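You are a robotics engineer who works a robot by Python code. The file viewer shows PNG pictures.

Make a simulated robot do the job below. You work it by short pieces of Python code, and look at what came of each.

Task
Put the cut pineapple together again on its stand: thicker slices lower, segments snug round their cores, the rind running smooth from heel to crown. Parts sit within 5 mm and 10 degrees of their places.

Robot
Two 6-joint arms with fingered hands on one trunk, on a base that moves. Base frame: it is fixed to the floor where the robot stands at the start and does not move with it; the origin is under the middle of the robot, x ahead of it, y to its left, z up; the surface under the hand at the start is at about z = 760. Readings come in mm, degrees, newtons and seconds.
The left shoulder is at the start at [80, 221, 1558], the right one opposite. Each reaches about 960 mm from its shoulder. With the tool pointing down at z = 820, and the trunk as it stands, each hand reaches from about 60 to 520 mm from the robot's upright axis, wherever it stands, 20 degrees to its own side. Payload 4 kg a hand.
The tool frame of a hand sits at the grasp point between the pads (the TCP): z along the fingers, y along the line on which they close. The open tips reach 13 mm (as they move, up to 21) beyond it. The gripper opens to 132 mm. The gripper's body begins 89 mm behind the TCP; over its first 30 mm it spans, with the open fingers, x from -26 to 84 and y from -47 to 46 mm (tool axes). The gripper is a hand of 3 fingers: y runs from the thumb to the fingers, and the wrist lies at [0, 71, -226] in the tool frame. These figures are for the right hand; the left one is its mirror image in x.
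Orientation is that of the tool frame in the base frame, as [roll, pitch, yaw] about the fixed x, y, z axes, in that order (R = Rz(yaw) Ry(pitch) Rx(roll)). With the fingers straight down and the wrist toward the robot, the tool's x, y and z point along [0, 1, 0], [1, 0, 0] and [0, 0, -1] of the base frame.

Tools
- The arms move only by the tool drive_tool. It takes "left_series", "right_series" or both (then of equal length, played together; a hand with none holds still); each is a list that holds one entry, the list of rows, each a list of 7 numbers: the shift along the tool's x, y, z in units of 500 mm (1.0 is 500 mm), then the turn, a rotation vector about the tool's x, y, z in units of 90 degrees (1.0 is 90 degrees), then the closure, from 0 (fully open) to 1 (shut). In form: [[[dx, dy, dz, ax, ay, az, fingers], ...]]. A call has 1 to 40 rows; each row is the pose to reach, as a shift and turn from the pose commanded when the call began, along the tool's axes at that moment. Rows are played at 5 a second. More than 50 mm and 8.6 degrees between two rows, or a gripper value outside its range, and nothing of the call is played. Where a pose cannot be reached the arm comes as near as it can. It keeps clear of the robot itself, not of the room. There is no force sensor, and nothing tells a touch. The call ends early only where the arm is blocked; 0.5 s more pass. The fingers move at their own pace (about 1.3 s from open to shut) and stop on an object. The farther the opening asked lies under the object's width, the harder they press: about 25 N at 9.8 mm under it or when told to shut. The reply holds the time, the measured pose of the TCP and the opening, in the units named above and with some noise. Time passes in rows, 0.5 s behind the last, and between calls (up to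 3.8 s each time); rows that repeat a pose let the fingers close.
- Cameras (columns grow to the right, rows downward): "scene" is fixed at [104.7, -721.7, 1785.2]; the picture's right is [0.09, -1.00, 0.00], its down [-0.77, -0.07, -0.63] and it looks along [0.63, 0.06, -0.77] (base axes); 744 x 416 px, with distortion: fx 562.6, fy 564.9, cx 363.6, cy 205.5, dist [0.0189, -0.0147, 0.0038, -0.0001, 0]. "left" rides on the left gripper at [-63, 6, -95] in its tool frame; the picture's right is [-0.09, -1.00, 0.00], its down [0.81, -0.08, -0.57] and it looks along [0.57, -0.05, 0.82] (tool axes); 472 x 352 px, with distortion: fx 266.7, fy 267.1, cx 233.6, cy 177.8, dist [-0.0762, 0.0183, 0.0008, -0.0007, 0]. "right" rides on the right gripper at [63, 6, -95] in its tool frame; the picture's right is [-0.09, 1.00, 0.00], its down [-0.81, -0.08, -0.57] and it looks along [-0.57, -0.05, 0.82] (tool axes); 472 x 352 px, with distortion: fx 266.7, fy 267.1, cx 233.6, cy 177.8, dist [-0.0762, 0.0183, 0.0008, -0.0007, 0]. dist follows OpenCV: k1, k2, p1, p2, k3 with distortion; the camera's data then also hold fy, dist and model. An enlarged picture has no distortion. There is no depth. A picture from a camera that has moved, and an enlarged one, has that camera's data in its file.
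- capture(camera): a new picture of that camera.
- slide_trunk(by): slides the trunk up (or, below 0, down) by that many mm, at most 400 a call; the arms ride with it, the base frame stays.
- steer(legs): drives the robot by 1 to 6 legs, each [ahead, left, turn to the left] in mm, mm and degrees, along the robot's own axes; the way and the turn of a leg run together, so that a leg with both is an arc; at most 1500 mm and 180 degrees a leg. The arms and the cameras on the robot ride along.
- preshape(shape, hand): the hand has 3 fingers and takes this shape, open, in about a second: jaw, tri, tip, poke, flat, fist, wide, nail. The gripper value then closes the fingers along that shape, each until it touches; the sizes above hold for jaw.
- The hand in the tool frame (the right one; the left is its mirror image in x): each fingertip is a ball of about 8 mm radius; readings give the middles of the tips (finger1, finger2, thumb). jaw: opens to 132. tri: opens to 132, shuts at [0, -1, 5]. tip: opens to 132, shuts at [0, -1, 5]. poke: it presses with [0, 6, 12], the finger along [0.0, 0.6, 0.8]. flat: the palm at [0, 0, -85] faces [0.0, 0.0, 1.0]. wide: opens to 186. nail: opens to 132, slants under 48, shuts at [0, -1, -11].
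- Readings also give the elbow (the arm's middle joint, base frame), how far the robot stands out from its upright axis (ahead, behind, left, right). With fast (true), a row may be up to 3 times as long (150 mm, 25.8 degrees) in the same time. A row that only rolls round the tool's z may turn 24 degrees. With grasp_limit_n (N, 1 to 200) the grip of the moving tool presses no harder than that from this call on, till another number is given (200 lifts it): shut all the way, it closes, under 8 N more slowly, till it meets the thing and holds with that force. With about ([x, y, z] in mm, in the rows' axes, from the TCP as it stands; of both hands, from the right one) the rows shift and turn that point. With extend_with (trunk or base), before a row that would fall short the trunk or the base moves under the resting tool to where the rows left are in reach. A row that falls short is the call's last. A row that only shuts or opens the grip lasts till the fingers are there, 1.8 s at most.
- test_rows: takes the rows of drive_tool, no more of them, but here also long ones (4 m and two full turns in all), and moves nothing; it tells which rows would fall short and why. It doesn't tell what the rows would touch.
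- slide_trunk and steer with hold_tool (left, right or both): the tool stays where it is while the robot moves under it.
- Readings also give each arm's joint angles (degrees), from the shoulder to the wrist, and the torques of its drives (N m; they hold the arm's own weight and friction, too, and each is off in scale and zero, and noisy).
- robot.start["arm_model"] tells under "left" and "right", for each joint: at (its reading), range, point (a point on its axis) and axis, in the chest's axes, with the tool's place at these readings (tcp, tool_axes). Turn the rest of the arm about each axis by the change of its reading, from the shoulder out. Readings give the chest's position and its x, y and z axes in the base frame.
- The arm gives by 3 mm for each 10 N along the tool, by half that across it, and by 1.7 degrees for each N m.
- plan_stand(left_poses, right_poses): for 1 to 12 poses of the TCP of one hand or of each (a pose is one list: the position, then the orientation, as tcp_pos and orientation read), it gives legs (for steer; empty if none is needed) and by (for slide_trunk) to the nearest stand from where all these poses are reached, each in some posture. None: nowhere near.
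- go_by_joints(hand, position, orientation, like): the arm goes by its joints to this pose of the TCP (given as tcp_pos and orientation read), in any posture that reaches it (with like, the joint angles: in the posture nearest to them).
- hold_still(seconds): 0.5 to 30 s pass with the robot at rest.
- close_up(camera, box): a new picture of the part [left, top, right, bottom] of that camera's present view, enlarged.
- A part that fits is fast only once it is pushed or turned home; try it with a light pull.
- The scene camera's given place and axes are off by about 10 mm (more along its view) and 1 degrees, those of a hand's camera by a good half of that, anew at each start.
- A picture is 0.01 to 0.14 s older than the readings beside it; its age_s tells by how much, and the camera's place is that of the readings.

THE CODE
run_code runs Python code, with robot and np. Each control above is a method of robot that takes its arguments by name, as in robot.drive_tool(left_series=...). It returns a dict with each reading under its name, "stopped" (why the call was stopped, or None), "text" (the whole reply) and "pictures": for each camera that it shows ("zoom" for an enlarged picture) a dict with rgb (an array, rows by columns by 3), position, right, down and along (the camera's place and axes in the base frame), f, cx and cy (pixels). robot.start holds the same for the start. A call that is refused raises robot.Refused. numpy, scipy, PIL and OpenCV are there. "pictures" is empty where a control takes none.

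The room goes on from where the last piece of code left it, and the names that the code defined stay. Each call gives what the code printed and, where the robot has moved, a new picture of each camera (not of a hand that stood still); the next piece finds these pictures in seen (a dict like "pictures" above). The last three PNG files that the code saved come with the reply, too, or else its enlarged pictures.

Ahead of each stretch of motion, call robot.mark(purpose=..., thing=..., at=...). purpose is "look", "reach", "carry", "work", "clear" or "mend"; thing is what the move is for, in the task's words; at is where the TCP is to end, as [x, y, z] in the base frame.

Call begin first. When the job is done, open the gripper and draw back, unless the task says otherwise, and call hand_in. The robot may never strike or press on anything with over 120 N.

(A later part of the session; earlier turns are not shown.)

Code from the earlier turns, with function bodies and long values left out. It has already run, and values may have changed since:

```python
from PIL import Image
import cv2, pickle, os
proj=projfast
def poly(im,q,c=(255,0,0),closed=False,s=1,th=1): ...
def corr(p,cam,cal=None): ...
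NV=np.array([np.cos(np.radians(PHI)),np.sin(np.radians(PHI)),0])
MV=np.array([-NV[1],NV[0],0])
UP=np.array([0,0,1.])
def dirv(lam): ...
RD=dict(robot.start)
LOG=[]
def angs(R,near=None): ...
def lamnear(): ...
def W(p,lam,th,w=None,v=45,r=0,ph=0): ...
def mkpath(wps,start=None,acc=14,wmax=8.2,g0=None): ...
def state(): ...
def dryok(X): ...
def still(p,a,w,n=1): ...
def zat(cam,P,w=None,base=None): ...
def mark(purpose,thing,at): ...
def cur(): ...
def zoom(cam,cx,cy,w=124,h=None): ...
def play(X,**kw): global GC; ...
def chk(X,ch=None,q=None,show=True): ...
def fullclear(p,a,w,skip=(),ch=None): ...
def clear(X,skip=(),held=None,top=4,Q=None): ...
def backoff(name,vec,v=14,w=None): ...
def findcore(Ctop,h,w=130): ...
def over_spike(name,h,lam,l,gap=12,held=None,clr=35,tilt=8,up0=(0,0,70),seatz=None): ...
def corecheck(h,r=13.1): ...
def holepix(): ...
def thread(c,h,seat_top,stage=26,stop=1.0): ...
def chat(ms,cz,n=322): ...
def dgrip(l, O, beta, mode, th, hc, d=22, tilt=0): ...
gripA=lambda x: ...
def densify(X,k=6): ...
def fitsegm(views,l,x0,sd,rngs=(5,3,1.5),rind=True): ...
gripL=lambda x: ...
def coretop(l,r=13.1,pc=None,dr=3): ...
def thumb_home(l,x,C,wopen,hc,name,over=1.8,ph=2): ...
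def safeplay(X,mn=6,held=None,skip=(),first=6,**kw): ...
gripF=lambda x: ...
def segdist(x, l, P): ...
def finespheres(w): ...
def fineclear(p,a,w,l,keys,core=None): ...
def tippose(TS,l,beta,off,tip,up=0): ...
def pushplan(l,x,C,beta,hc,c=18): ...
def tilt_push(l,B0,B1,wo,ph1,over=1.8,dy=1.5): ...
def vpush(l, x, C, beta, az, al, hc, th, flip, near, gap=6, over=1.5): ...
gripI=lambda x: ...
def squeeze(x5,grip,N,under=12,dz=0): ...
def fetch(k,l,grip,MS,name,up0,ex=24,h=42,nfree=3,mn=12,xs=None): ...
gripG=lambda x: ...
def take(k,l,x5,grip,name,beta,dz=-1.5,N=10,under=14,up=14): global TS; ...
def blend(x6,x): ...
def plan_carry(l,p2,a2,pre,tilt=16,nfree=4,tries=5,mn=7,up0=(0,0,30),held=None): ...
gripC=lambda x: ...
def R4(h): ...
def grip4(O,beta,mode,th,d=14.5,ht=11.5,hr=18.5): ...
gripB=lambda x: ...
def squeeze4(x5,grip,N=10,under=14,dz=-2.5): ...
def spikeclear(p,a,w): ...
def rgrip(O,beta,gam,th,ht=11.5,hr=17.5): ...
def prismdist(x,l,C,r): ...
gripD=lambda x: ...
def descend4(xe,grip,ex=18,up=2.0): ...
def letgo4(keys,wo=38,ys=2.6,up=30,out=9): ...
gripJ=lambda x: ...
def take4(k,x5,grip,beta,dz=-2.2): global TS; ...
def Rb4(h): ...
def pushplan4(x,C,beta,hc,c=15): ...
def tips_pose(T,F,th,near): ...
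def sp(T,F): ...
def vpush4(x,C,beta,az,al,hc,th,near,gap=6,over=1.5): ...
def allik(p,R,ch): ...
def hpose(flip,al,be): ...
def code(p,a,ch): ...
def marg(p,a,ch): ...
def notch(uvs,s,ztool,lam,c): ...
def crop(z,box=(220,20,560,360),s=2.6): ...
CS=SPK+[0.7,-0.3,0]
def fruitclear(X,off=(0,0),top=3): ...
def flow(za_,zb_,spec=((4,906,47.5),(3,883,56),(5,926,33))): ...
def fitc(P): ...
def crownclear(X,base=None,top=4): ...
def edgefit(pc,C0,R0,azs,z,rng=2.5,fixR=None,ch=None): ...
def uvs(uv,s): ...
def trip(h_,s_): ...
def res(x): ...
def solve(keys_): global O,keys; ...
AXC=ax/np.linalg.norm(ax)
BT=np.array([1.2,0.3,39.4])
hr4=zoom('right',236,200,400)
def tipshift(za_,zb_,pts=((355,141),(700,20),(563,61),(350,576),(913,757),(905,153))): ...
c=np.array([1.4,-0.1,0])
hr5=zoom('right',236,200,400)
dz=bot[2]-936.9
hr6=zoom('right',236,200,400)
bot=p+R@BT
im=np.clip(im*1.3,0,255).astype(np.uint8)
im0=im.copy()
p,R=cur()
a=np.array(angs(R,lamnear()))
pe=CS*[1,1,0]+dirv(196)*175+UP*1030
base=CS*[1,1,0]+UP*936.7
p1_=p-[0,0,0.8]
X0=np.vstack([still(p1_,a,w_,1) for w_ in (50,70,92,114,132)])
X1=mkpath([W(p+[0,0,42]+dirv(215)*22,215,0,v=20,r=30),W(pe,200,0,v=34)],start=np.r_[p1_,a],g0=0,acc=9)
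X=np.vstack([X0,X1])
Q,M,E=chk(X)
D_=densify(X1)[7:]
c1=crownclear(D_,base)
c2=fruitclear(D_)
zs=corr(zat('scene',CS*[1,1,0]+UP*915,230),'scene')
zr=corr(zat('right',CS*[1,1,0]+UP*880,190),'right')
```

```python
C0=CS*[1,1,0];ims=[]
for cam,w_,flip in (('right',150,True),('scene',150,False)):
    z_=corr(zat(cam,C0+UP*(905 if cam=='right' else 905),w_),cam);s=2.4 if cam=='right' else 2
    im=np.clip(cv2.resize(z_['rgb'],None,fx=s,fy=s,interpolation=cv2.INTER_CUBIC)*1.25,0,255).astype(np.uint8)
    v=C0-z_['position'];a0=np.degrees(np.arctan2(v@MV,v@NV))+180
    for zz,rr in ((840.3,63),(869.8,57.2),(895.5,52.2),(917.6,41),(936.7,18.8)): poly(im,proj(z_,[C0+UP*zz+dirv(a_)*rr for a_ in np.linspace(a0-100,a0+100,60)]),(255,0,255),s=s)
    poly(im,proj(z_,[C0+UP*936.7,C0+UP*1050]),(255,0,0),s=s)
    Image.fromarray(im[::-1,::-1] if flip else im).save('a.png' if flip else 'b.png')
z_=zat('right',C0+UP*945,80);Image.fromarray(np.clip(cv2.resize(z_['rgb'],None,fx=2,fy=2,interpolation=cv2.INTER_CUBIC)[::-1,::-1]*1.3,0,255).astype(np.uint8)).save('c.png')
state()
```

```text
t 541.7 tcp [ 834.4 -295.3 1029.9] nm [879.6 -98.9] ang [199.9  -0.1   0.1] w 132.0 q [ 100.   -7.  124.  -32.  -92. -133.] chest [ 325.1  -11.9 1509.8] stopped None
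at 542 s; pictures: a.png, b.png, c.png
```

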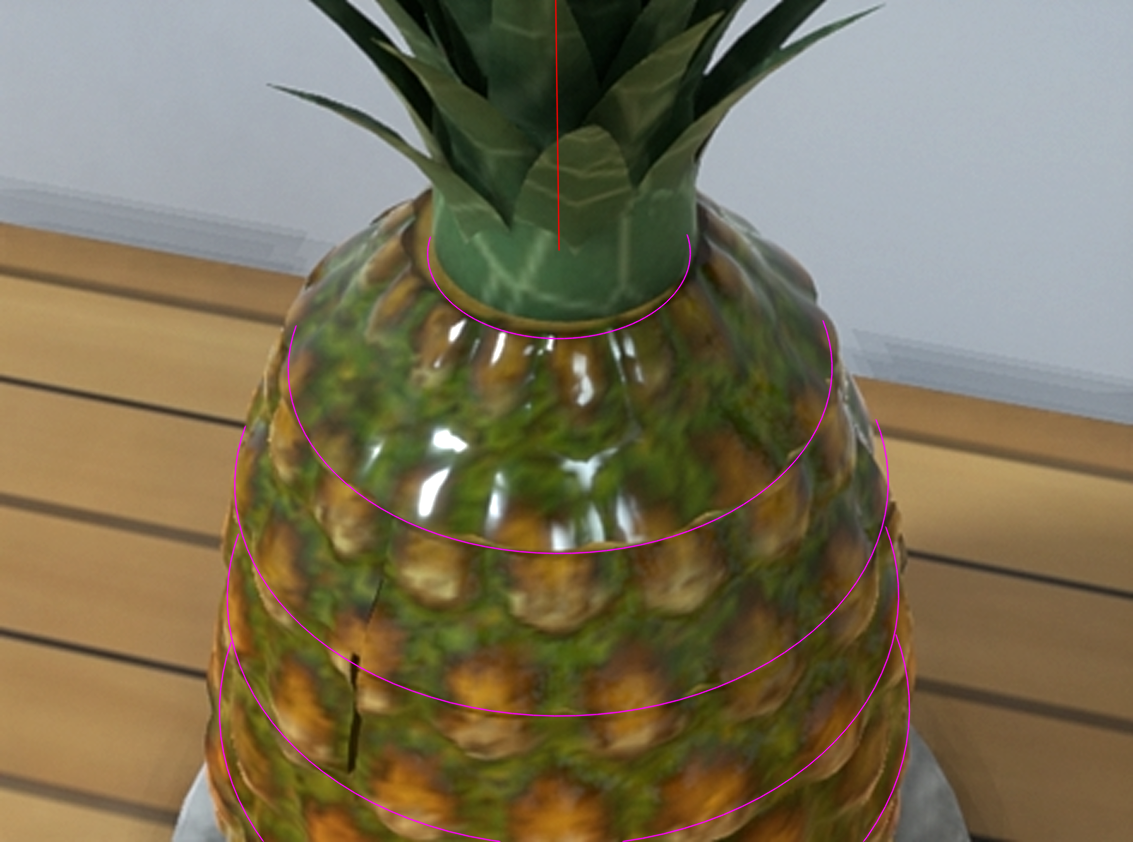

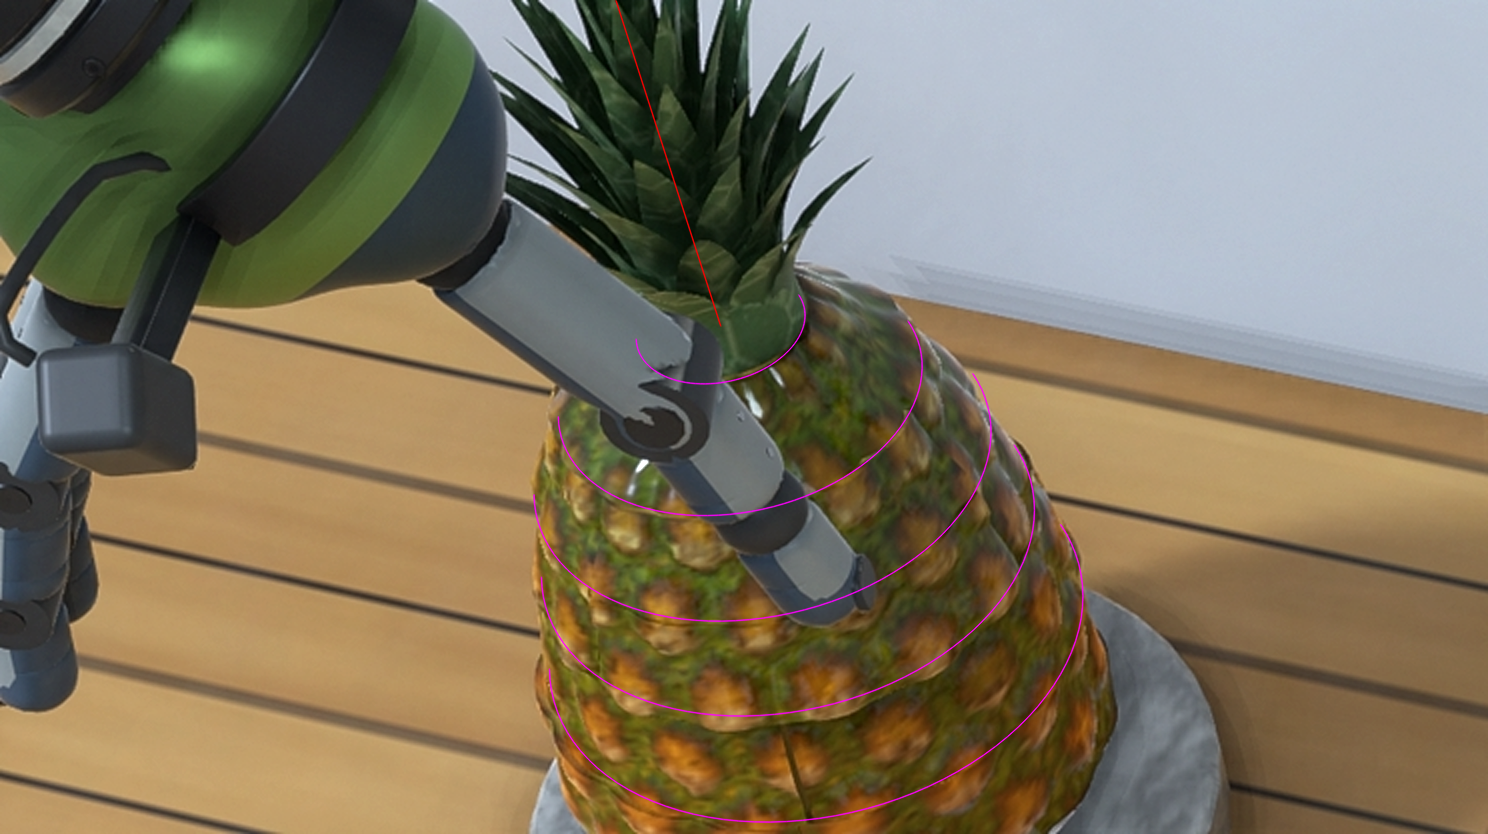

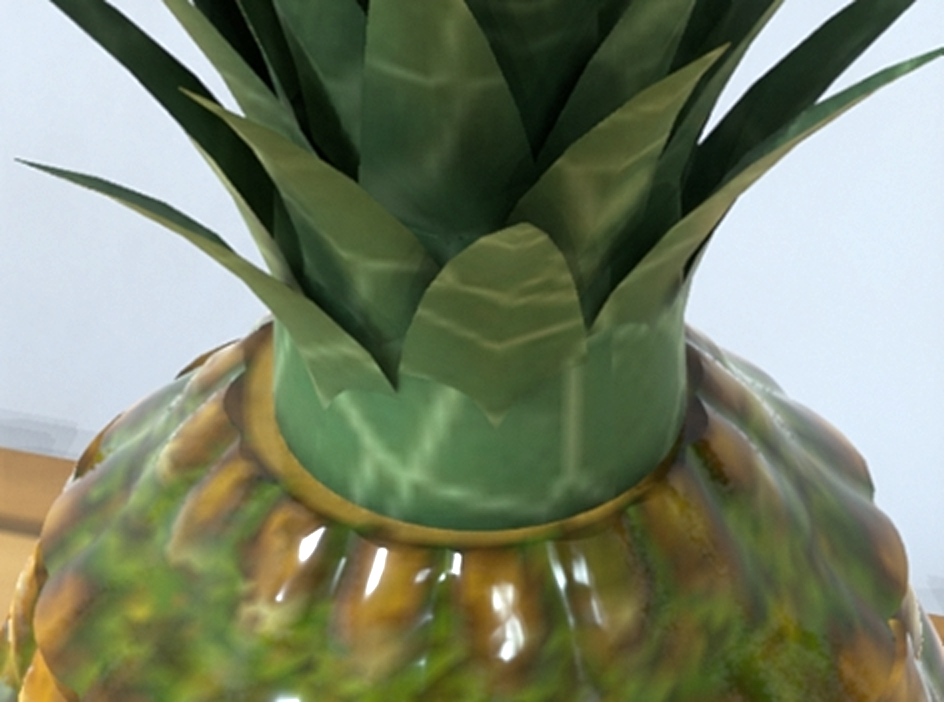

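Request:
hand_in()

```text
Handed in.
```

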